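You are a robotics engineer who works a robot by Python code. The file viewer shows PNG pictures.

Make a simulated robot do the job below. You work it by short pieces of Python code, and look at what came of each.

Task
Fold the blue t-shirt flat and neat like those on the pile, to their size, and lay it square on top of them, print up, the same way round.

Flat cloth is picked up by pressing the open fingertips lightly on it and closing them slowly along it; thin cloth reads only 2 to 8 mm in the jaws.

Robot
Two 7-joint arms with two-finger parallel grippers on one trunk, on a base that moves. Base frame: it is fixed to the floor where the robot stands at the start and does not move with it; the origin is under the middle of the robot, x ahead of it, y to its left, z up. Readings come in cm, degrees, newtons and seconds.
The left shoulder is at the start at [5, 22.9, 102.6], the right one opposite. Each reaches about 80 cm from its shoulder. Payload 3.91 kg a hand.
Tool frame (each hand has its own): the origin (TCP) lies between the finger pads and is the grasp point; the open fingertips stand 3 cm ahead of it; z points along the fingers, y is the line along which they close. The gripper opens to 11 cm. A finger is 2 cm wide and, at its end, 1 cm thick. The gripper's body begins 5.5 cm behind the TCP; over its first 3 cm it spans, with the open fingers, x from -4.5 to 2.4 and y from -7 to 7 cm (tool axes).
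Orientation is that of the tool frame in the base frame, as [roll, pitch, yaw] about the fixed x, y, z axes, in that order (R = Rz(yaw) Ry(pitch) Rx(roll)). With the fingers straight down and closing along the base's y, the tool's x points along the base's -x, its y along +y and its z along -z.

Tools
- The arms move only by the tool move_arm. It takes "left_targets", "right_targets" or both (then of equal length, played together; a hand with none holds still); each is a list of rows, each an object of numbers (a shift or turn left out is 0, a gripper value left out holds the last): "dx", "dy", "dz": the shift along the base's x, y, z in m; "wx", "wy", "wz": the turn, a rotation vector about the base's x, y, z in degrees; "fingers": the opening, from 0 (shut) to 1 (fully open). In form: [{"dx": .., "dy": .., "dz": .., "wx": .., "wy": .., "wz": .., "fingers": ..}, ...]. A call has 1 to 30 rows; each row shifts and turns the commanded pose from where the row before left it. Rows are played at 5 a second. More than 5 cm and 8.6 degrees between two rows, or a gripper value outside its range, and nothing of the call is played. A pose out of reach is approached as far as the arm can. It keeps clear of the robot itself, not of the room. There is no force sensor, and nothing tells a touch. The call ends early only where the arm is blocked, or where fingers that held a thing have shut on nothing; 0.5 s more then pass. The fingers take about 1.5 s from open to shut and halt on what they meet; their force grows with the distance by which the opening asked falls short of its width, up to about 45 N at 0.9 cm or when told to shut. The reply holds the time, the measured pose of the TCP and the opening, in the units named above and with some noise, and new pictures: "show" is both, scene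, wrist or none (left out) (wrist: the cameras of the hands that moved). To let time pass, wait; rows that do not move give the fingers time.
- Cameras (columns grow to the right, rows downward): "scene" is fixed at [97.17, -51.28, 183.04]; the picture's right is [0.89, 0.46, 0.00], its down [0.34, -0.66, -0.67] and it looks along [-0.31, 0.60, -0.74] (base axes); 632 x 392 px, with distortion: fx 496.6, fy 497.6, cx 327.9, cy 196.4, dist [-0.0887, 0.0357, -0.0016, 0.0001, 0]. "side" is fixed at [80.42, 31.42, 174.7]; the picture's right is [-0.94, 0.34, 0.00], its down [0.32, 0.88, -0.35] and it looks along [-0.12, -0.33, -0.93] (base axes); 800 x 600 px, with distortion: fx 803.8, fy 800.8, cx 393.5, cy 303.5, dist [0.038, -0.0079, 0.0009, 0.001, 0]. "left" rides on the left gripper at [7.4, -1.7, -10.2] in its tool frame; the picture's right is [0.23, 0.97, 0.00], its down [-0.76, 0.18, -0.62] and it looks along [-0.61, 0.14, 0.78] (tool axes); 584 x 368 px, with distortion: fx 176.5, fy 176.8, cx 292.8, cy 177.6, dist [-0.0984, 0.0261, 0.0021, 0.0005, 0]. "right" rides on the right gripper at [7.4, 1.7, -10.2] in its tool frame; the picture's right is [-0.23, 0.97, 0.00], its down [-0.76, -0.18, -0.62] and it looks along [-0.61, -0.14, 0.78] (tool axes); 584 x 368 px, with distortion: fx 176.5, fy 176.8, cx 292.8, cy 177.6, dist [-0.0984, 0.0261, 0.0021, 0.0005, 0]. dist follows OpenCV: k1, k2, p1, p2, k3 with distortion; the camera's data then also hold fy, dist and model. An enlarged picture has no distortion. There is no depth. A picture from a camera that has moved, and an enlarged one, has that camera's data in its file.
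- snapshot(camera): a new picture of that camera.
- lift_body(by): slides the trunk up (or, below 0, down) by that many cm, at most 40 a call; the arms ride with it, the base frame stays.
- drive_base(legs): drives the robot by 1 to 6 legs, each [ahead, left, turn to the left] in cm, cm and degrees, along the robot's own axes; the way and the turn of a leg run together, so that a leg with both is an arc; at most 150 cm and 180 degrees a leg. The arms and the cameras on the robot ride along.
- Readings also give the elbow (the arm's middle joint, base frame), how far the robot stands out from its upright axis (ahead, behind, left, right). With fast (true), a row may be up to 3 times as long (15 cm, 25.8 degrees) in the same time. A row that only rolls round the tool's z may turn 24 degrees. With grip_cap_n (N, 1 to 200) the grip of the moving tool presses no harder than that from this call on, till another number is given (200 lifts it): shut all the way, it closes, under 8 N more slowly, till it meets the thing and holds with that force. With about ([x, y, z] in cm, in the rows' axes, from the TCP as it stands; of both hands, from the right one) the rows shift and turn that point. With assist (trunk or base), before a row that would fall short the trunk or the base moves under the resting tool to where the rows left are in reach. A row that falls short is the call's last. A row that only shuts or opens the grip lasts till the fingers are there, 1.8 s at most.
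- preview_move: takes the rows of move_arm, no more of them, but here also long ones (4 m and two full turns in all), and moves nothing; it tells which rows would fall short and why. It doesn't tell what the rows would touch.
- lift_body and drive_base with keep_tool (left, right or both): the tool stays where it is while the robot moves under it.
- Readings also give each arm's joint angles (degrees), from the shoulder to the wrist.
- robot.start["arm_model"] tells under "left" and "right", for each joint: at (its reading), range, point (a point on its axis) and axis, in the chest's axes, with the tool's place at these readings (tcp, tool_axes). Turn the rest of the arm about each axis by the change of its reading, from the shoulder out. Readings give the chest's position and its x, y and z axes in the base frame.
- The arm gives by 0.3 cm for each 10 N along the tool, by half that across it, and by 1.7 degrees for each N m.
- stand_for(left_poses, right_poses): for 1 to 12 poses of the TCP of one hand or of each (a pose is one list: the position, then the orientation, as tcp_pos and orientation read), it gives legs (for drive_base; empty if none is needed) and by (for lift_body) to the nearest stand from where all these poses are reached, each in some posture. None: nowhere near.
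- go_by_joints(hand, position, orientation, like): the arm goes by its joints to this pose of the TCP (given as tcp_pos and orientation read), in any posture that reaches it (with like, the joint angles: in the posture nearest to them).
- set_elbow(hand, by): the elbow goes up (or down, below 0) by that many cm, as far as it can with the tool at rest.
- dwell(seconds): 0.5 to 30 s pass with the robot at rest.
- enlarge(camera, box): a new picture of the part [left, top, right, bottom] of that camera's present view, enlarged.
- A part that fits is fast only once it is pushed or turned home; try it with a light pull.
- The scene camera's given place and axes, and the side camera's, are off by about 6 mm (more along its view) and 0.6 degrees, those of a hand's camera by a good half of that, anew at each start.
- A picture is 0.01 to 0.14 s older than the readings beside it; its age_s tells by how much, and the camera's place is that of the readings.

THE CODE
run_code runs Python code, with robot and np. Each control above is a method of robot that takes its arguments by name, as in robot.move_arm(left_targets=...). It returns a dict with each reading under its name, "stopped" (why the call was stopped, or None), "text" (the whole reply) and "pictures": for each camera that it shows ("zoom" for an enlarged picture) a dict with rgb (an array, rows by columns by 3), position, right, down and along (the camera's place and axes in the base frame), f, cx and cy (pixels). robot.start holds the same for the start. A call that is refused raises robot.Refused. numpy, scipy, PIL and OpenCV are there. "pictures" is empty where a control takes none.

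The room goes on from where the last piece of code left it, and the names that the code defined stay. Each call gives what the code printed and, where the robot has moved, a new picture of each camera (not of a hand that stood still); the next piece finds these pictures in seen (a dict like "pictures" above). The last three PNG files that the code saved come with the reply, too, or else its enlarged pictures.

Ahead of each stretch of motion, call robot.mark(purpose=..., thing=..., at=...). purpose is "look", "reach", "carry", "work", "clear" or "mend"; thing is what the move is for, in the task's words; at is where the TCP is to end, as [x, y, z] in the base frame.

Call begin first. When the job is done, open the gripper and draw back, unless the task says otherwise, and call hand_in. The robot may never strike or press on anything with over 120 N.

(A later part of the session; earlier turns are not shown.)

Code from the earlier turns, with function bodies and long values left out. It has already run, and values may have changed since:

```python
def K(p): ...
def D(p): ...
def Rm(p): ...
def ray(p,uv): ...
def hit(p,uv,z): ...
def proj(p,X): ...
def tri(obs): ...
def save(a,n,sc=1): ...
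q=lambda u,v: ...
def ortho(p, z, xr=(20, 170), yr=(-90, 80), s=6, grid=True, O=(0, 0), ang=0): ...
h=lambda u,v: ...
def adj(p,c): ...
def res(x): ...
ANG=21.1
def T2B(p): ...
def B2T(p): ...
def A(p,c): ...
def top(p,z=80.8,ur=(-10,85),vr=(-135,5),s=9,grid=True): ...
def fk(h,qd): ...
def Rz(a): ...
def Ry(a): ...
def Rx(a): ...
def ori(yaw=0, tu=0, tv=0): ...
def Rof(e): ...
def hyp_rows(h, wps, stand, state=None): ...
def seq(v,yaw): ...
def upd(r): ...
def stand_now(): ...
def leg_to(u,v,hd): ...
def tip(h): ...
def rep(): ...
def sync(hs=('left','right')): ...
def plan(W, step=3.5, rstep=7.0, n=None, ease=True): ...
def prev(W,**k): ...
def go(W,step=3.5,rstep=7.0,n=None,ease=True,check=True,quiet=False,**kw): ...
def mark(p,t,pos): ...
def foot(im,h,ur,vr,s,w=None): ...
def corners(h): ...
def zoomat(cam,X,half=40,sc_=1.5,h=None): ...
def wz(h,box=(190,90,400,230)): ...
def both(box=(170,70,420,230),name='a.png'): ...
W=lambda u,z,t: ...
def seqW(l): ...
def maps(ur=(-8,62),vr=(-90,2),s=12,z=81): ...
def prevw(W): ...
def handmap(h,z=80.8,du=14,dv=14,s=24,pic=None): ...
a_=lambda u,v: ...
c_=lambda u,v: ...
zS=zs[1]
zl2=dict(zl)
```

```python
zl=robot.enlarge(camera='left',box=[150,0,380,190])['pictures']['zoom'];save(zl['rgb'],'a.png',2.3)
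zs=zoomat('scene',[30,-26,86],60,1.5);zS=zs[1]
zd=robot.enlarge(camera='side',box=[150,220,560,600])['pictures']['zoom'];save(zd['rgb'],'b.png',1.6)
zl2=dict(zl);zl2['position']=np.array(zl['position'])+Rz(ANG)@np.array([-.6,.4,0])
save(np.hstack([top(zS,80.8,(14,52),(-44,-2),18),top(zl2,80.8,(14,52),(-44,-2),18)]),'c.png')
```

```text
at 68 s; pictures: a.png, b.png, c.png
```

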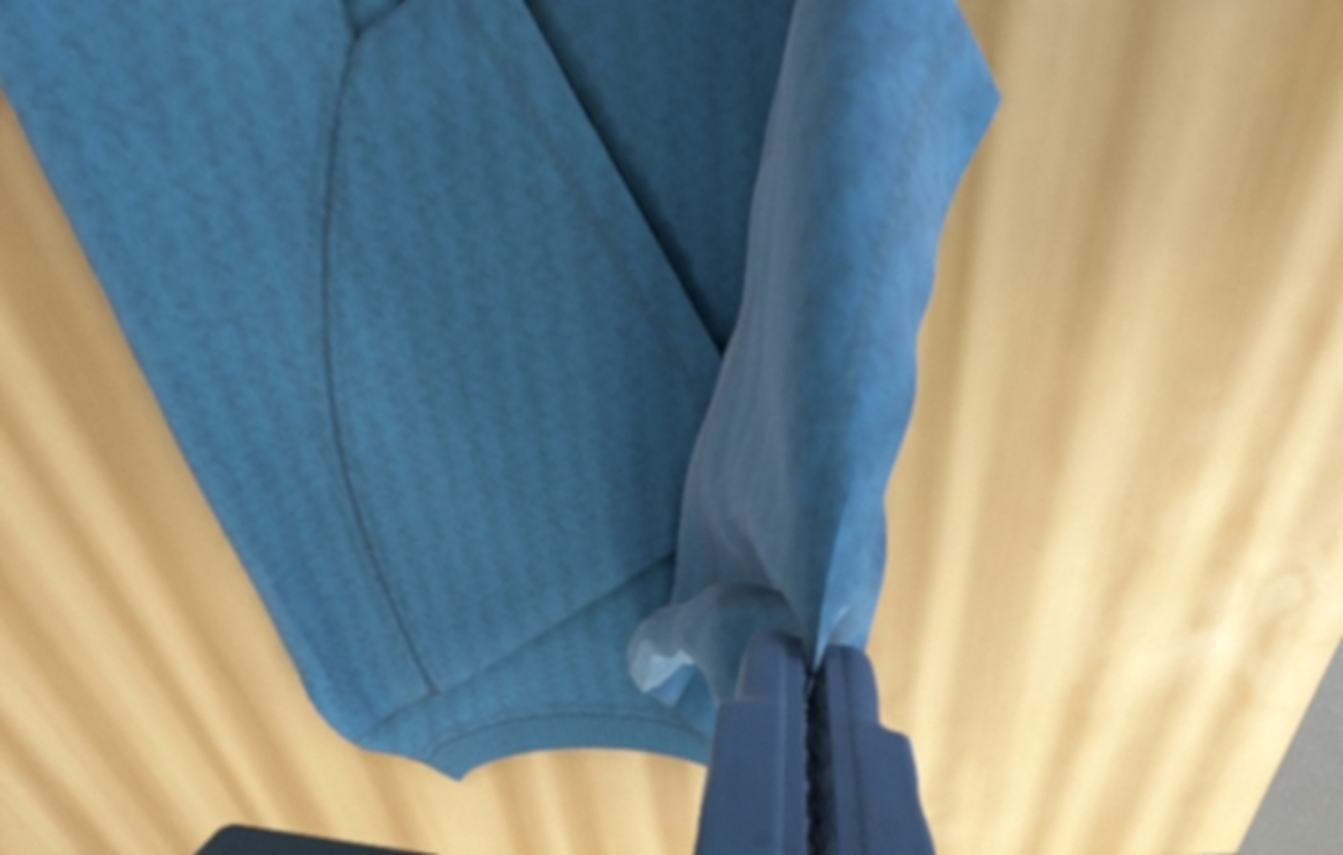

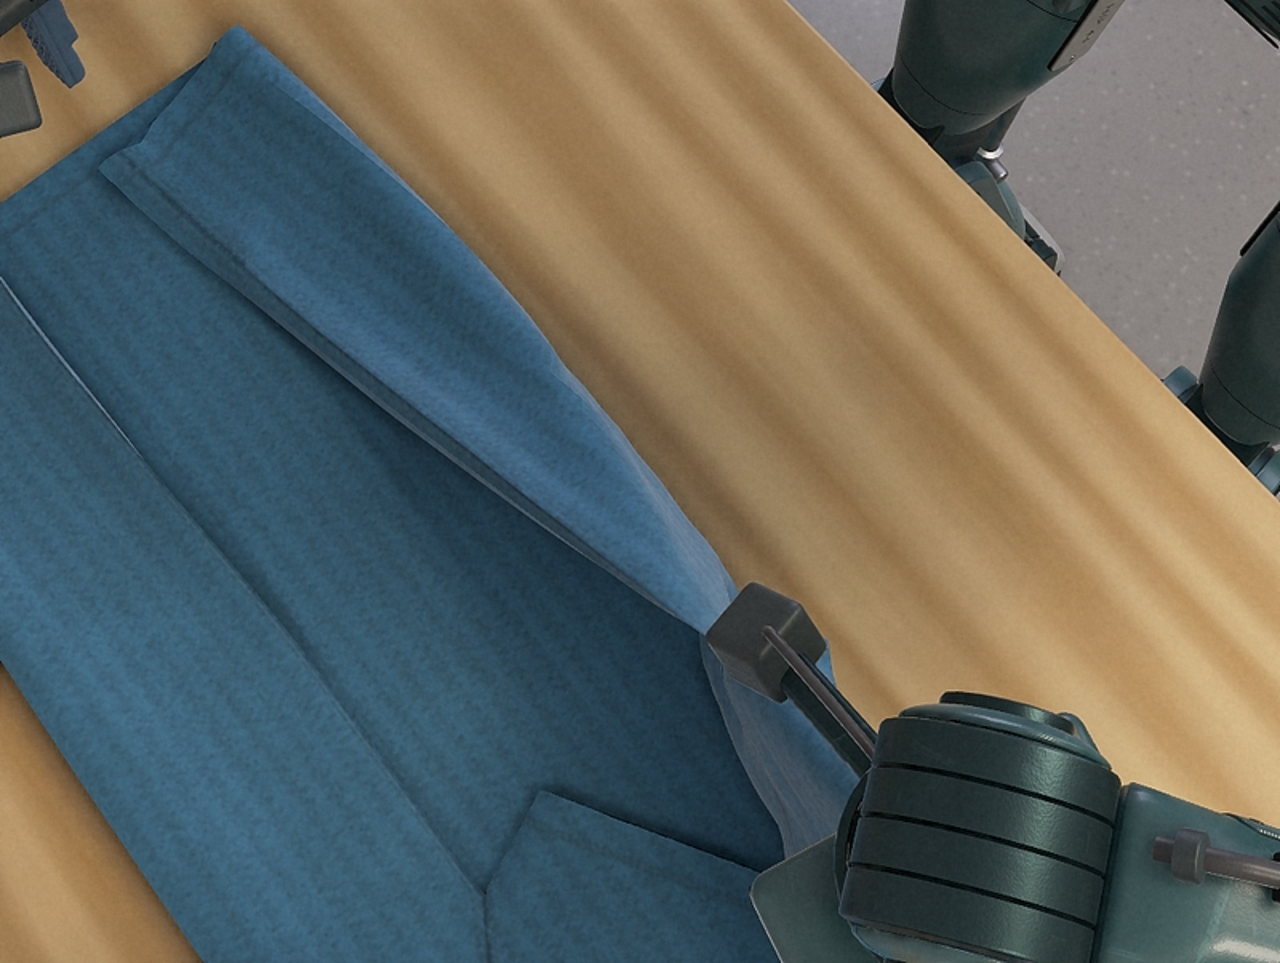

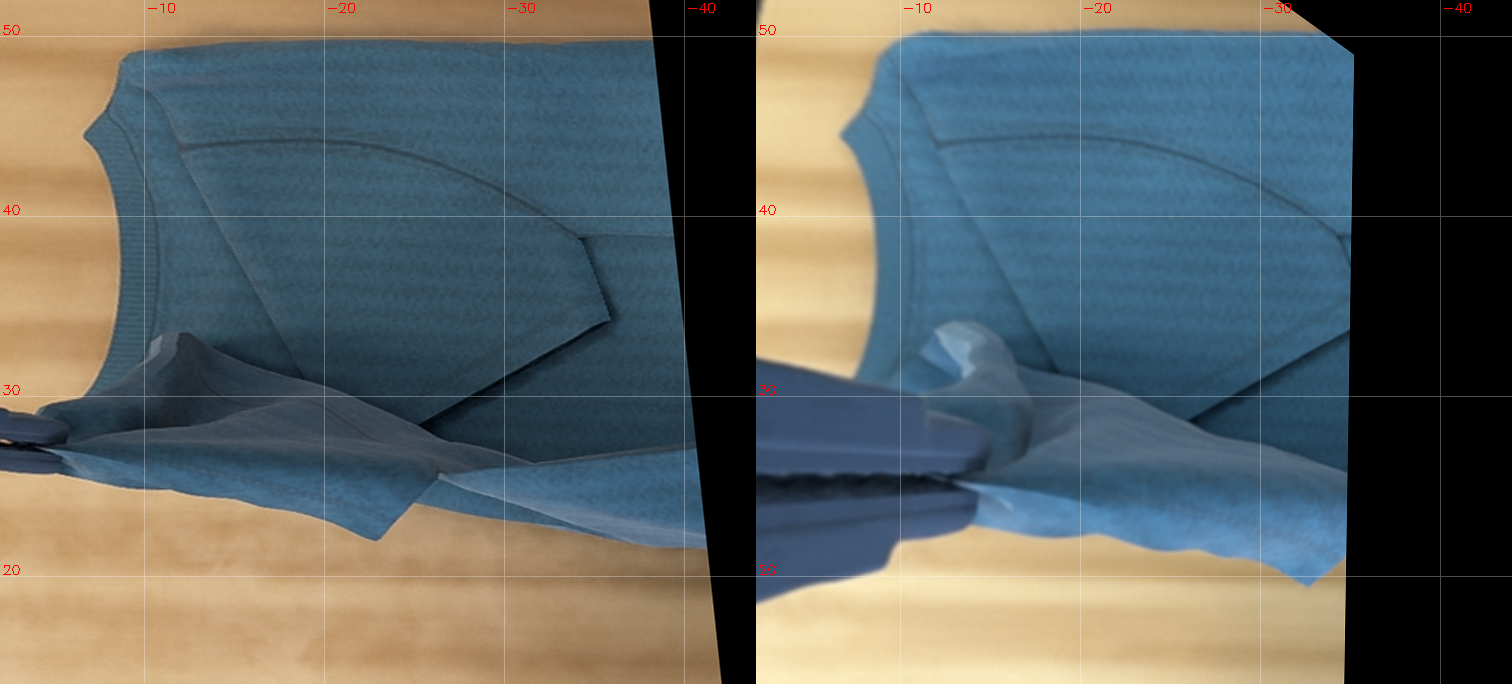

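```python
mark('mend','sleeve of the blue t-shirt',[6.3,-25,88])
r=go({'left':[([19.5,-24,98.2],ori(86)),([12,-25,94.6],ori(96)),([6.3,-25,87.8],ori(103))]},step=2.2)
save(zoomat('scene',[24,-24,83],62,1.5)[0],'a.png')
```

```text
t 71.8 stopped None stand [-18.54 -42.95   0.1  122.47] [57.0, 30.0, 52.0, 52.0]
left tip [  6.26 -24.95  87.88] z [ 0.  0. -1.] y [-0.97 -0.22 -0.  ] grip 0.29 q [18.9, 46.9, -48.9, 141.2, 47.3, -108.3, 172.5] elbow [ -5.31   1.65 101.79]
right tip [ 34.   -72.59  93.03] z [ 0.09  0.   -1.  ] y [0.99 0.08 0.09] grip 4.61 q [96.6, 49.7, -113.5, 87.9, -87.8, 67.8, -57.0] elbow [  8.05 -88.18 124.1 ]
left err [-0.04  0.05  0.08]
at 72 s; pictures: scene, left, side, a.png
```

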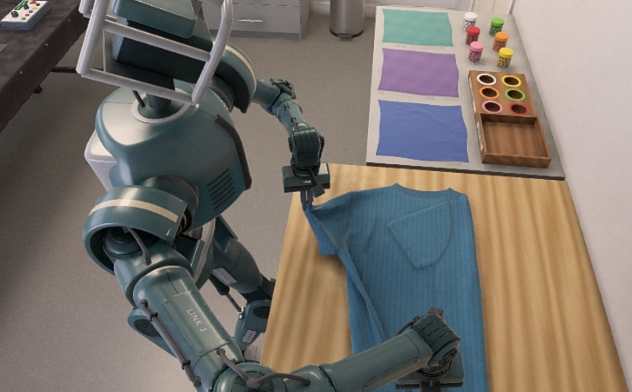

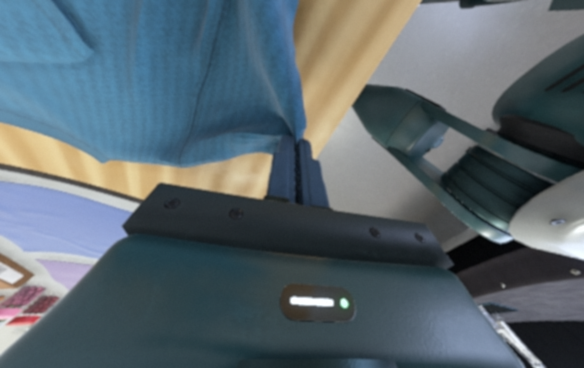

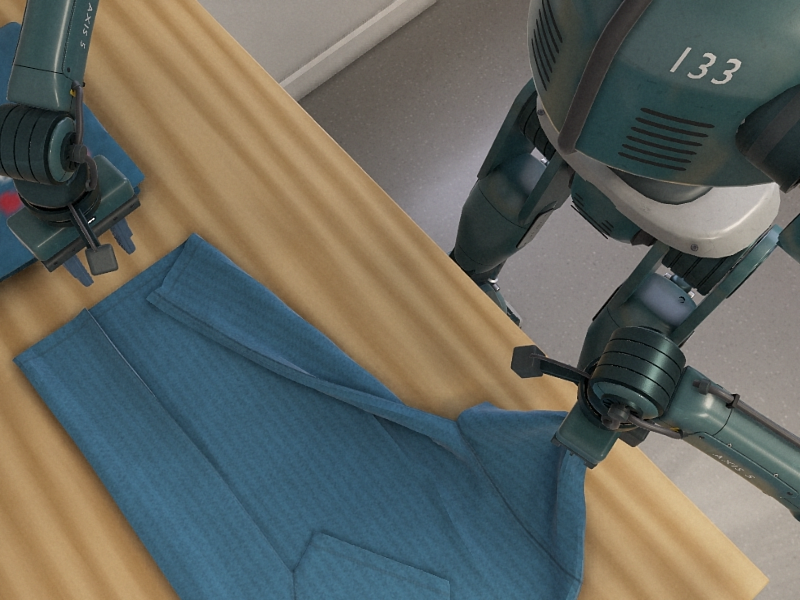

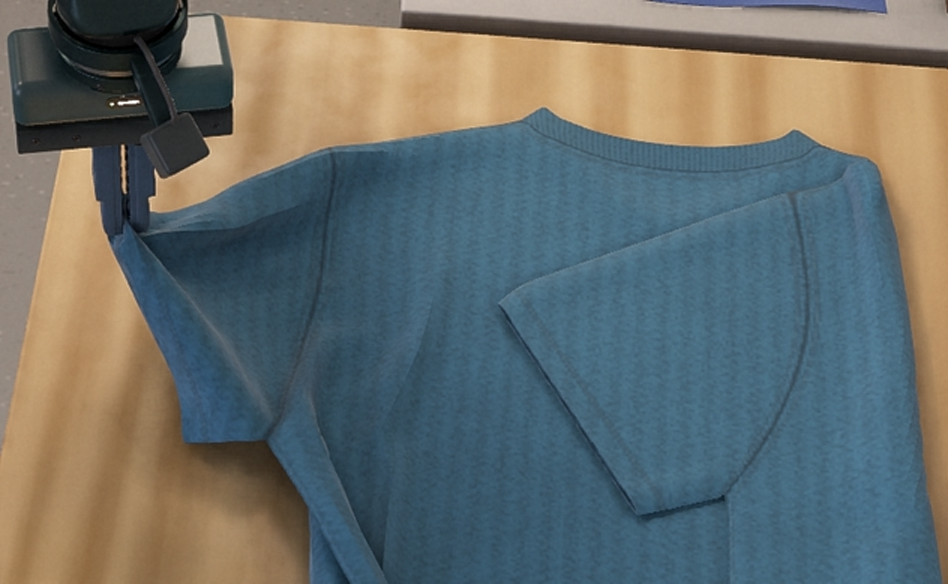

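```python
zd=A(robot.enlarge(camera='side',box=[110,210,290,345])['pictures']['zoom'],'side')
zr_=robot.enlarge(camera='right',box=[150,10,350,160])['pictures']['zoom']
save(zd['rgb'],'a.png',1.4);save(zr_['rgb'],'c.png',2.0)
b=robot.snapshot(camera='side')['pictures']['side'];save(top(A(b,'side'),81.2,(0,55),(-85,-5),14),'b.png')
```

```text
at 72 s; pictures: a.png, c.png, b.png
```

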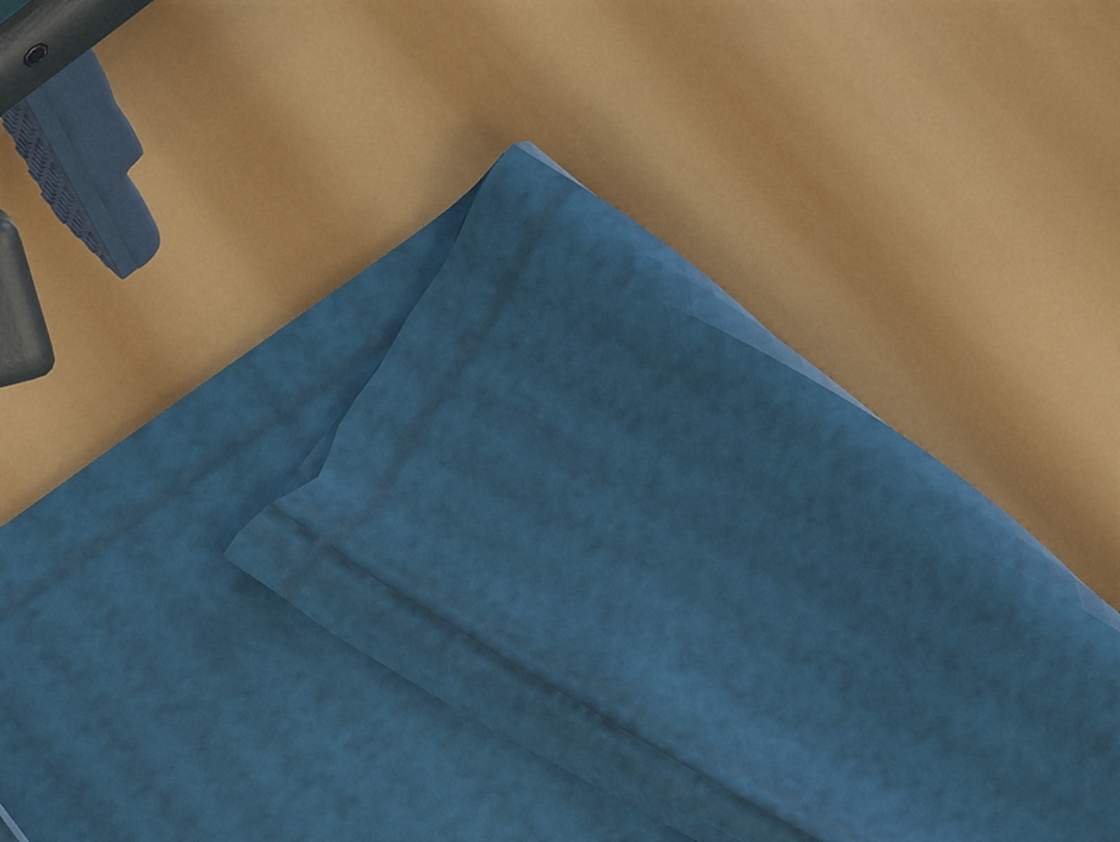

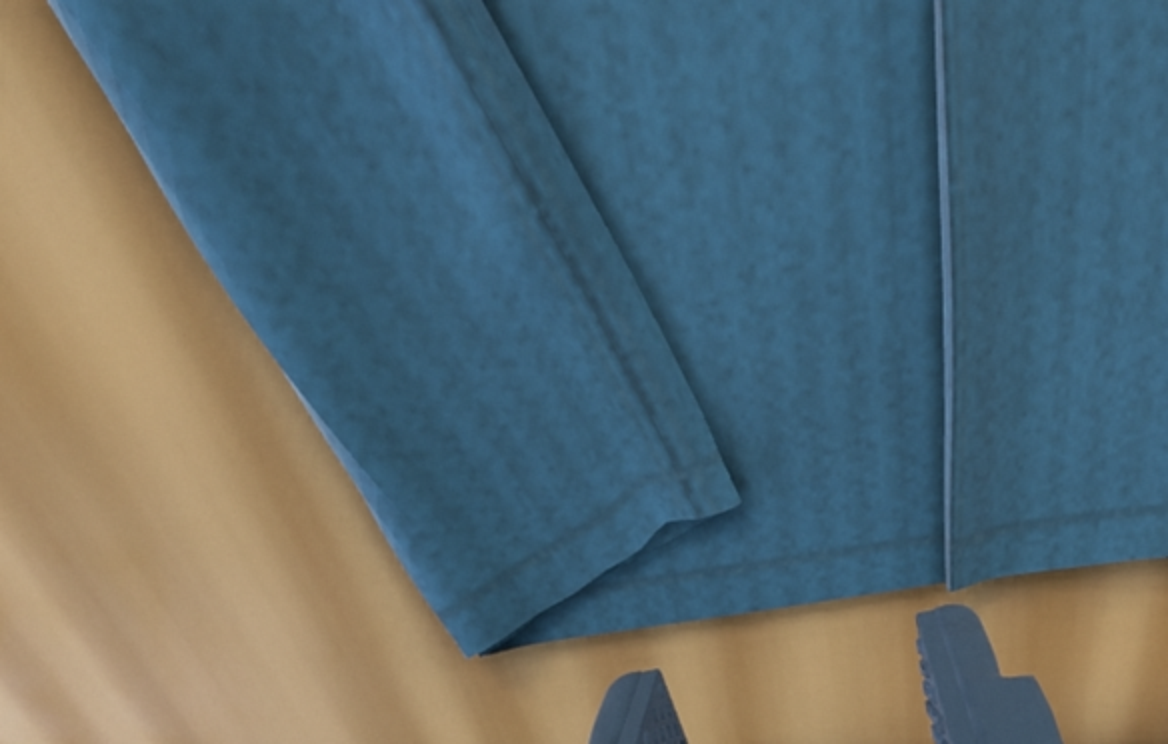

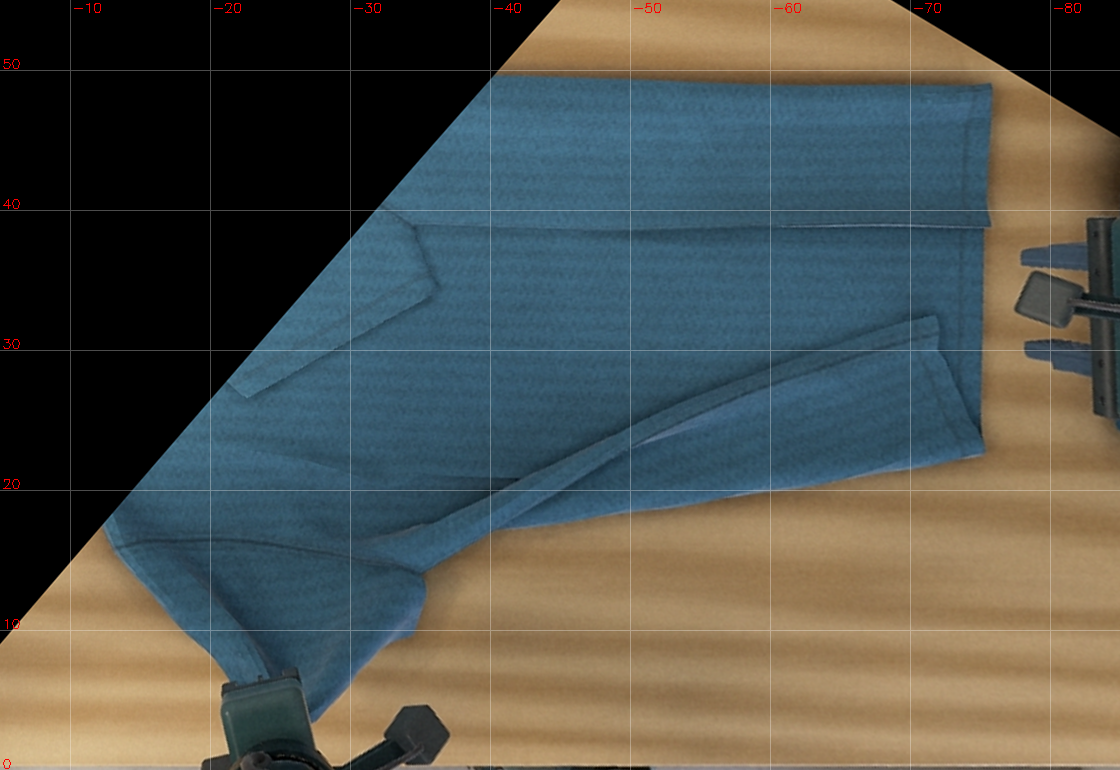

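```python
mark('work','sleeve of the blue t-shirt',[39,-24,90])
Lw=[]
for th,yaw,v in ((50,100,-24.8),(72,98,-24.6),(95,95,-24.5),(122,88,-24.3),(148,78,-24)):
    Lw.append(([22.3-19.4*np.cos(np.radians(th)),v,80.6+19.4*np.sin(np.radians(th))],ori(yaw)))
r=go({'left':Lw},step=2.4)
save(zoomat('scene',[30,-24,84],58,1.5)[0],'a.png')
```

```text
Traceback (most recent call last):
  File "code45", line 6, in <module>
    r=go({'left':Lw},step=2.4)
  File "code14", line 39, in go
    if 'every row is in reach' not in t: raise Exception(t)
                                         ^^^^^^^^^^^^^^^^^^
Exception: left hand would fall short: row 3, 4 (row 3: joint 4, 6, 7 at its end (1 is at the shoulder); short by 0.8 cm and 0.0 degrees; another posture of the arm reaches the last pose; with assist the robot looks for a place from which the rows are in reach)
at 72 s; pictures: scene, side
```

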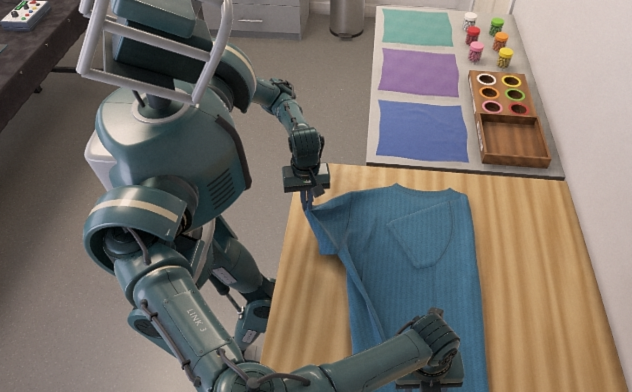

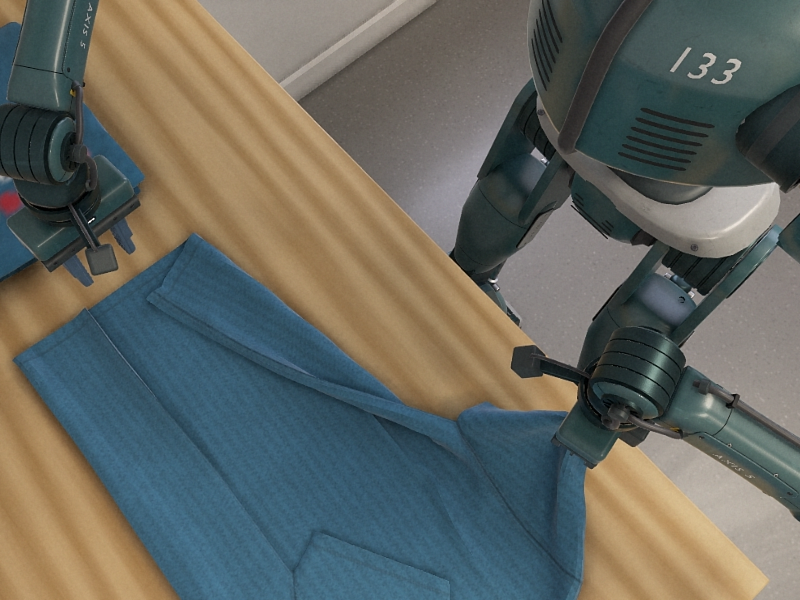

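```python
Lw=[([12,-25,94.8],ori(95)),([19.5,-24.6,99.2],ori(88)),([26.5,-24.4,99.5],ori(88)),([33,-24.2,96.7],ori(85)),([38.7,-24,90.9],ori(78))]
r=go({'left':Lw},step=2.4)
save(zoomat('scene',[30,-24,84],58,1.5)[0],'a.png')
```

```text
t 76.0 stopped None stand [-18.55 -42.95   0.1  122.6 ] [63.0, 30.0, 42.0, 52.0]
left tip [ 38.61 -24.    90.95] z [ 0.    0.01 -1.  ] y [-0.98  0.21 -0.  ] grip 0.29 q [68.2, 26.0, -68.8, 66.4, 67.3, -92.0, 114.1] elbow [ 13.2   -7.96 112.61]
right tip [ 34.01 -72.6   93.03] z [ 0.09  0.   -1.  ] y [0.99 0.08 0.09] grip 4.61 q [96.5, 49.6, -113.5, 87.9, -87.9, 67.7, -57.0] elbow [  8.06 -88.17 124.2 ]
left err [-0.09 -0.    0.05]
at 76 s; pictures: scene, left, side, a.png
```

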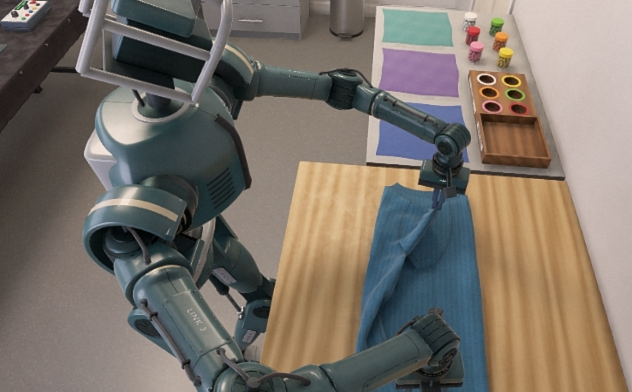

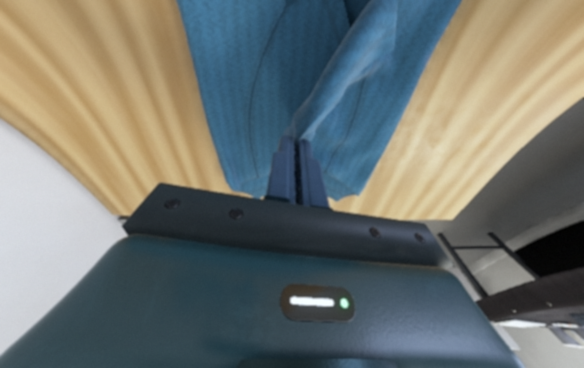

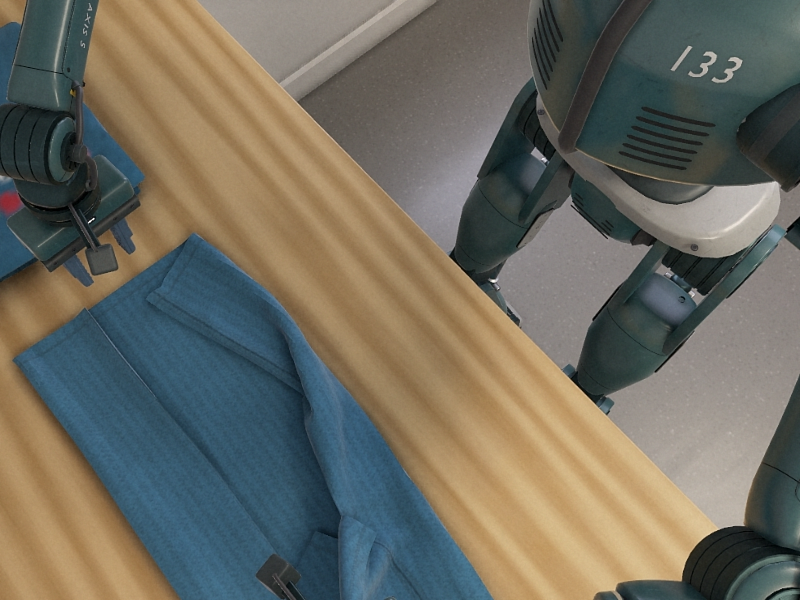

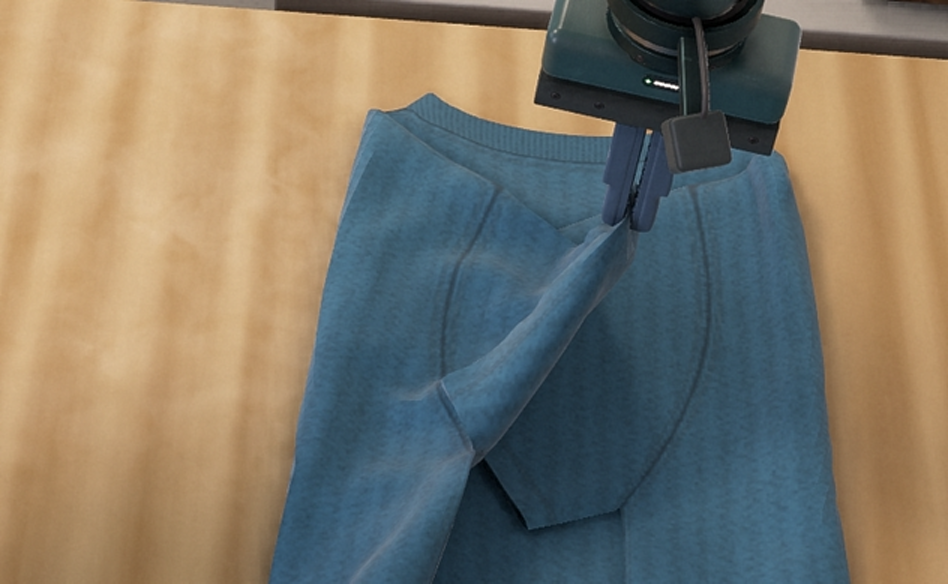

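```python
maps(z=81.3,ur=(12,56),vr=(-82,0),s=14)
zl=robot.enlarge(camera='left',box=[200,0,470,210])['pictures']['zoom'];save(zl['rgb'],'c.png',2.2)
```

```text
at 77 s; pictures: a.png, b.png, c.png
```

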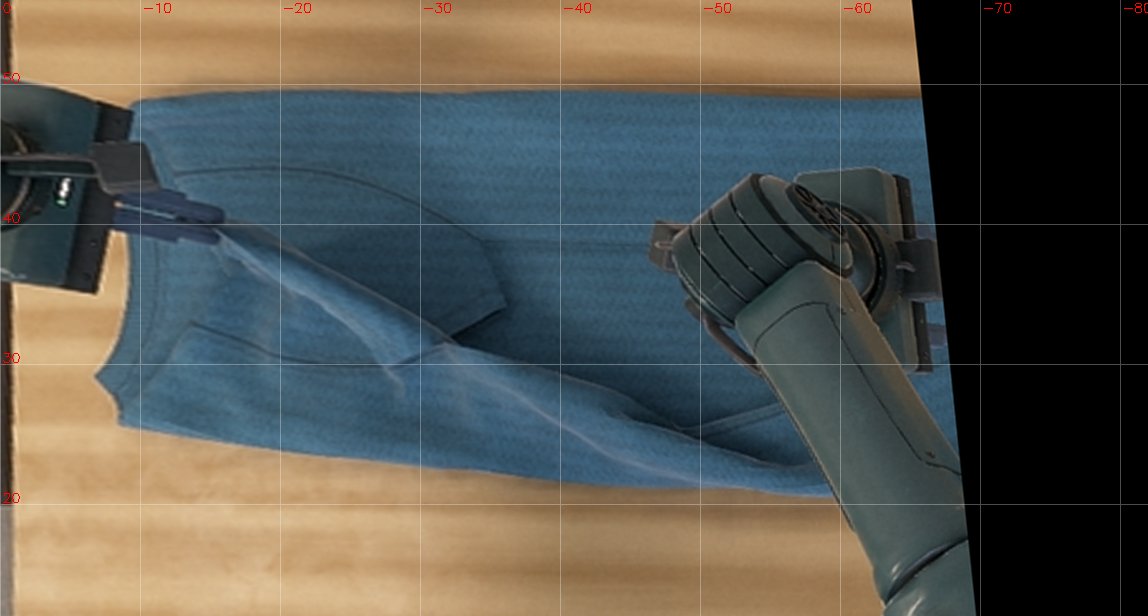

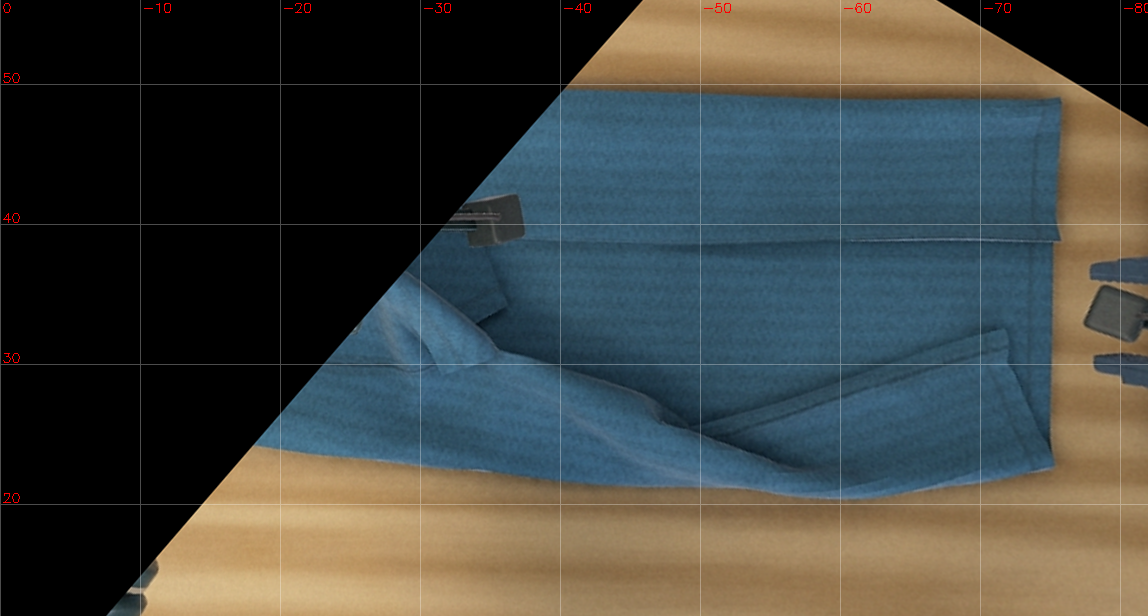

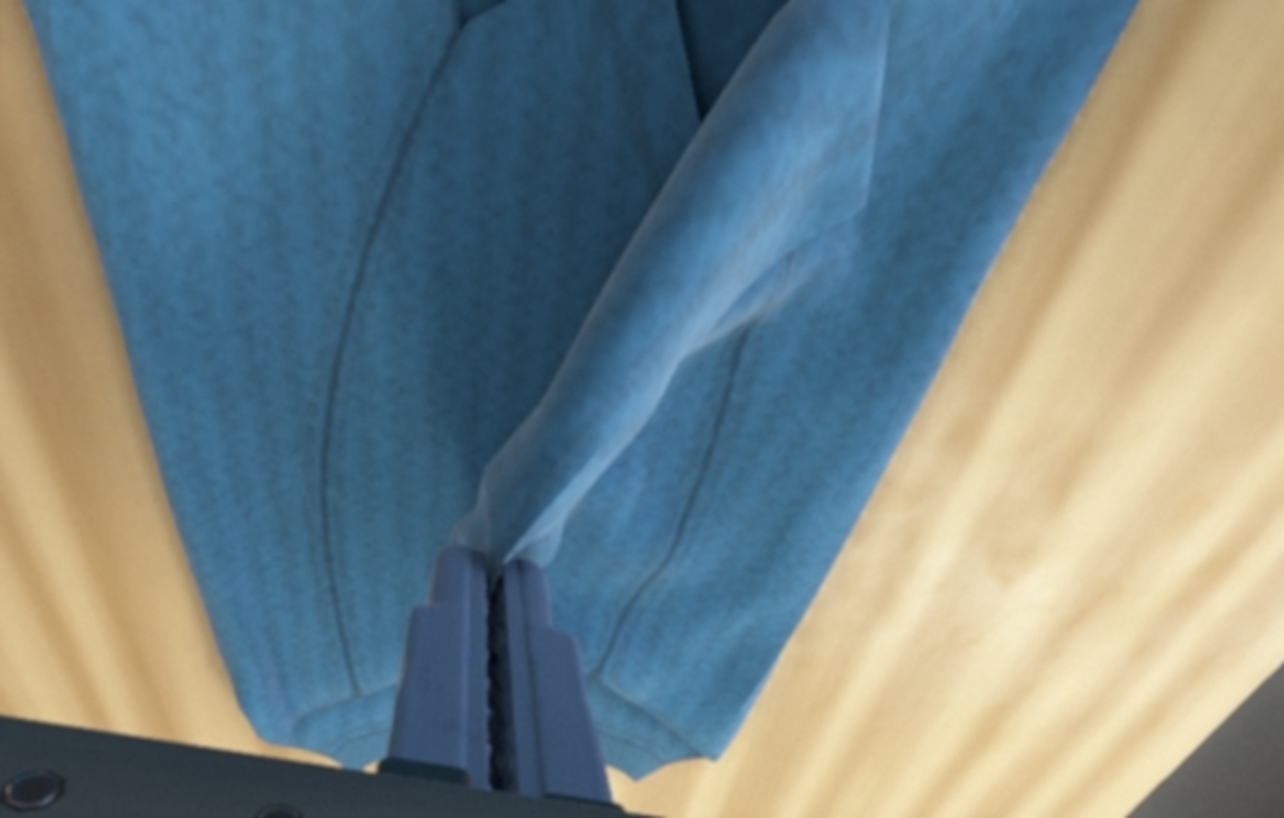

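```python
mark('mend','sleeve of the blue t-shirt',[19,-23.6,97.8])
Lw=[([31,-23.6,99.8],ori(82)),([26,-23.4,104.2],ori(84)),([21.5,-23.5,101],ori(84)),([18.5,-23.6,97.6],ori(84))]
r=go({'left':Lw},step=2.2)
save(zoomat('scene',[28,-22,86],58,1.5)[0],'a.png')
zl=robot.enlarge(camera='left',box=[150,0,420,210])['pictures']['zoom'];save(zl['rgb'],'b.png',2.0)
```

```text
t 79.9 stopped None stand [-18.57 -42.96   0.1  122.37] [57.0, 30.0, 53.0, 52.0]
left tip [ 18.46 -23.58  97.65] z [-0.    0.01 -1.  ] y [-0.99  0.11  0.  ] grip 0.29 q [73.4, 52.5, -76.5, 123.3, 81.6, -96.0, 152.8] elbow [  5.91   3.42 117.01]
right tip [ 34.   -72.59  93.03] z [ 0.09  0.   -1.  ] y [0.99 0.08 0.09] grip 4.61 q [96.7, 49.7, -113.4, 88.0, -87.7, 67.9, -57.0] elbow [  8.06 -88.18 124.1 ]
left err [-0.04  0.02  0.05]
at 81 s; pictures: scene, left, side, a.png, b.png
```

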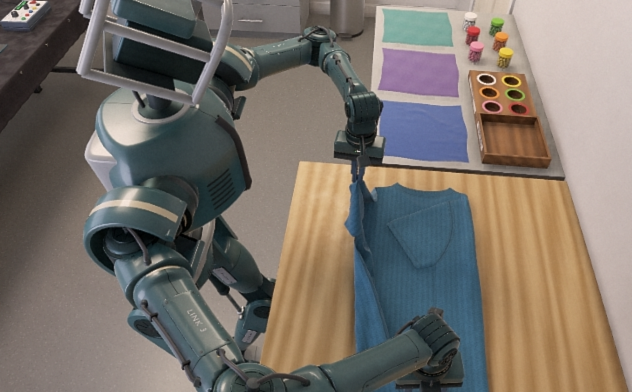

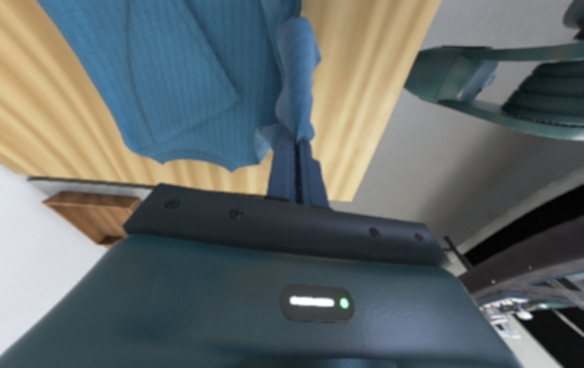

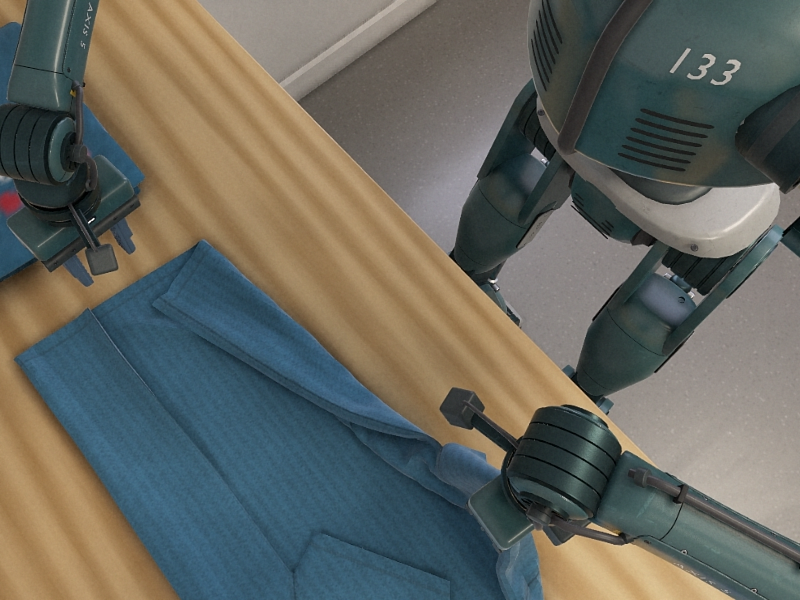

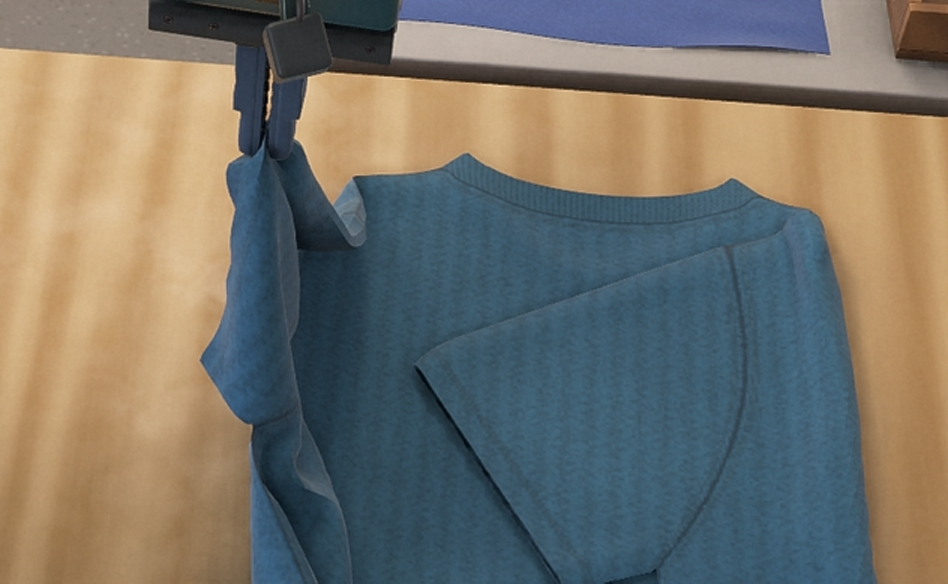

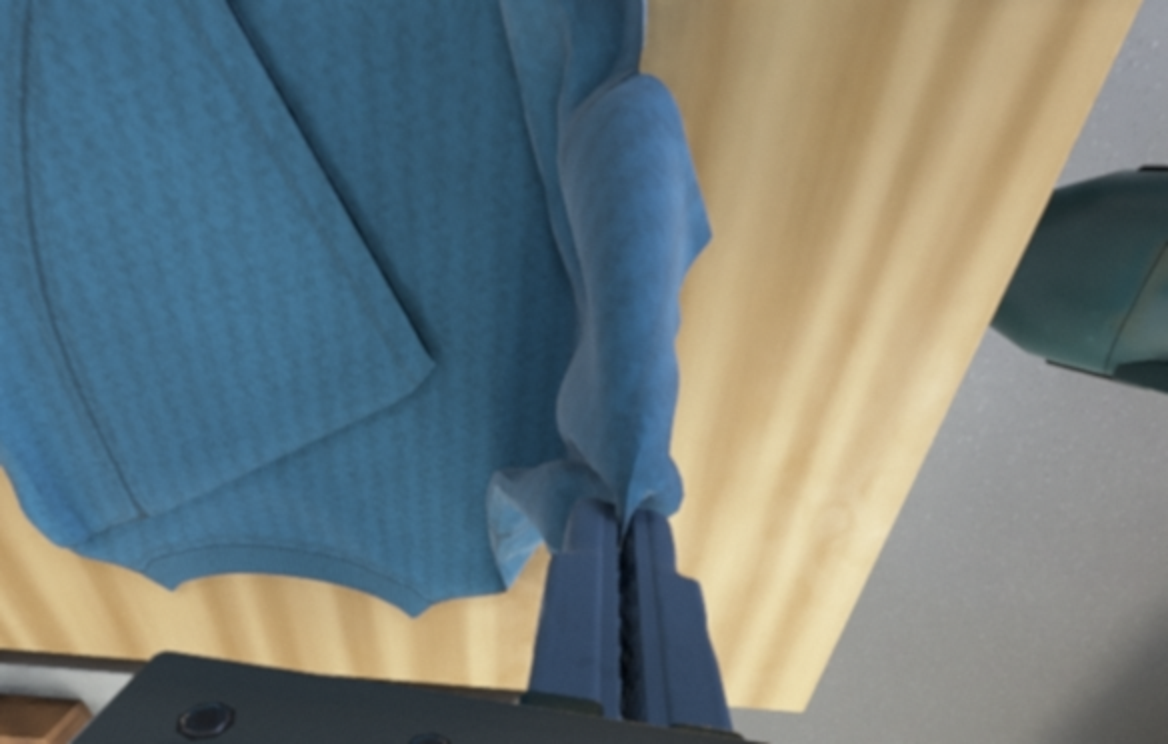

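```python
maps(z=81.0,ur=(10,54),vr=(-82,0),s=14)
zS=zoomat('scene',[28,-22,86],58,1.5)[1]
zl2=dict(zl);zl2['position']=np.array(zl['position'])+Rz(ANG)@np.array([-.6,.4,0])
f=lambda s:(lambda u,v:((u+.5)/s-.5,(v+.5)/s-.5))
for nm,p1,p2 in [('collar',(467,152),(414,617)),('corner',(355,177),(507,591)),('kink',(364,240),(492,478)),('low corner',(201,361),(711,236)),('sl1 tip',(415,365),(437,362))]:
    X,r=tri([(zS,f(1.5)(*p1)),(zl2,f(2)(*p2))]);print(nm,B2T(X),round(r[0],2))
```

```text
collar [29.2  -6.35 80.81] 0.06
corner [ 22.85 -10.18  82.1 ] 0.01
kink [ 23.05 -19.66  87.19] 0.24
low corner [ 15.48 -29.5   88.35] 0.03
sl1 tip [ 26.53 -22.55  80.95] 0.06
at 81 s; pictures: a.png, b.png
```

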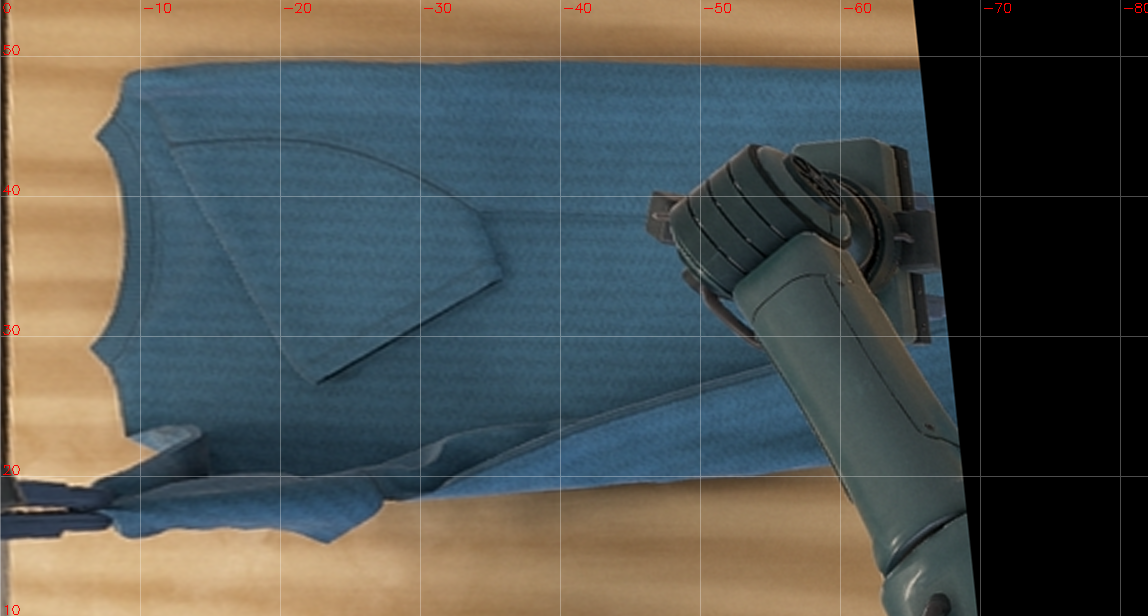

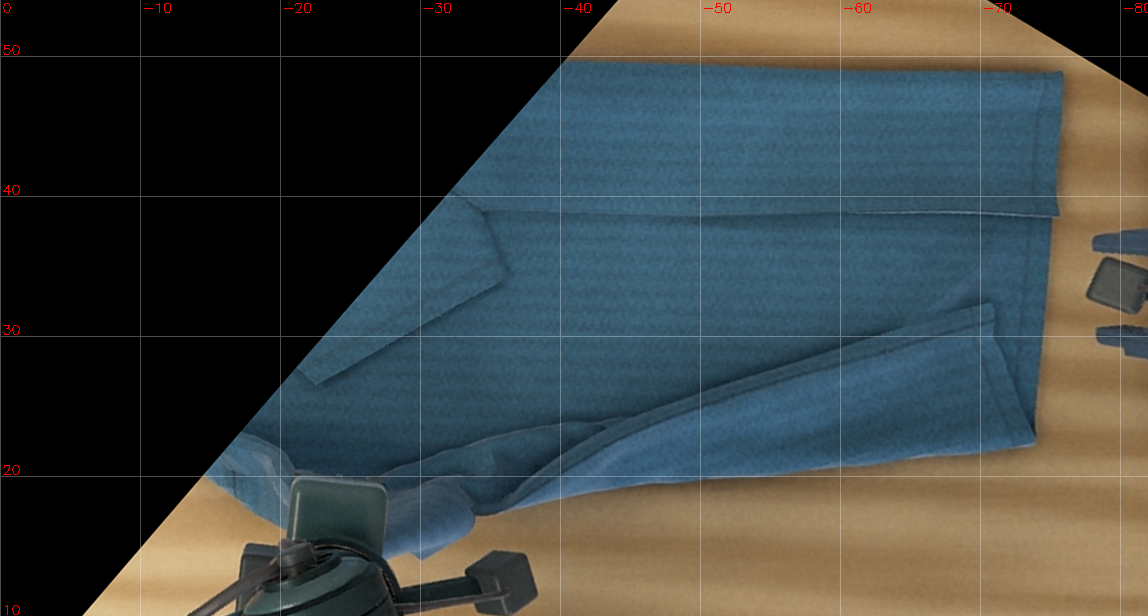

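```python
mark('mend','side of the blue t-shirt',[31.1,-69.2,80.8])
r=go({'right':[([31.5,-69.8,86],ori(-76,0),.38),([31.1,-69.2,82.6],ori(-73,-2),.37)]},step=2.8)
save(handmap('right',81.0,9,9,45),'a.png');save(wz('right',(190,60,400,200))['rgb'],'b.png',2)
```

```text
t 82.4 stopped None stand [-18.57 -42.97   0.1  122.37] [56.0, 30.0, 53.0, 49.0]
left tip [ 18.48 -23.6   97.66] z [-0.    0.01 -1.  ] y [-0.99  0.11  0.  ] grip 0.29 q [73.4, 52.5, -76.4, 123.3, 81.7, -96.0, 152.8] elbow [  5.91   3.42 117.01]
right tip [ 31.08 -69.2   82.65] z [-0.04 -0.   -1.  ] y [ 0.96  0.29 -0.04] grip 4.0 q [84.4, 41.6, -115.0, 81.6, -88.6, 62.7, -66.4] elbow [ 10.8  -84.95 119.1 ]
right err [-0.02 -0.    0.05]
at 82 s; pictures: scene, right, side, a.png, b.png
```

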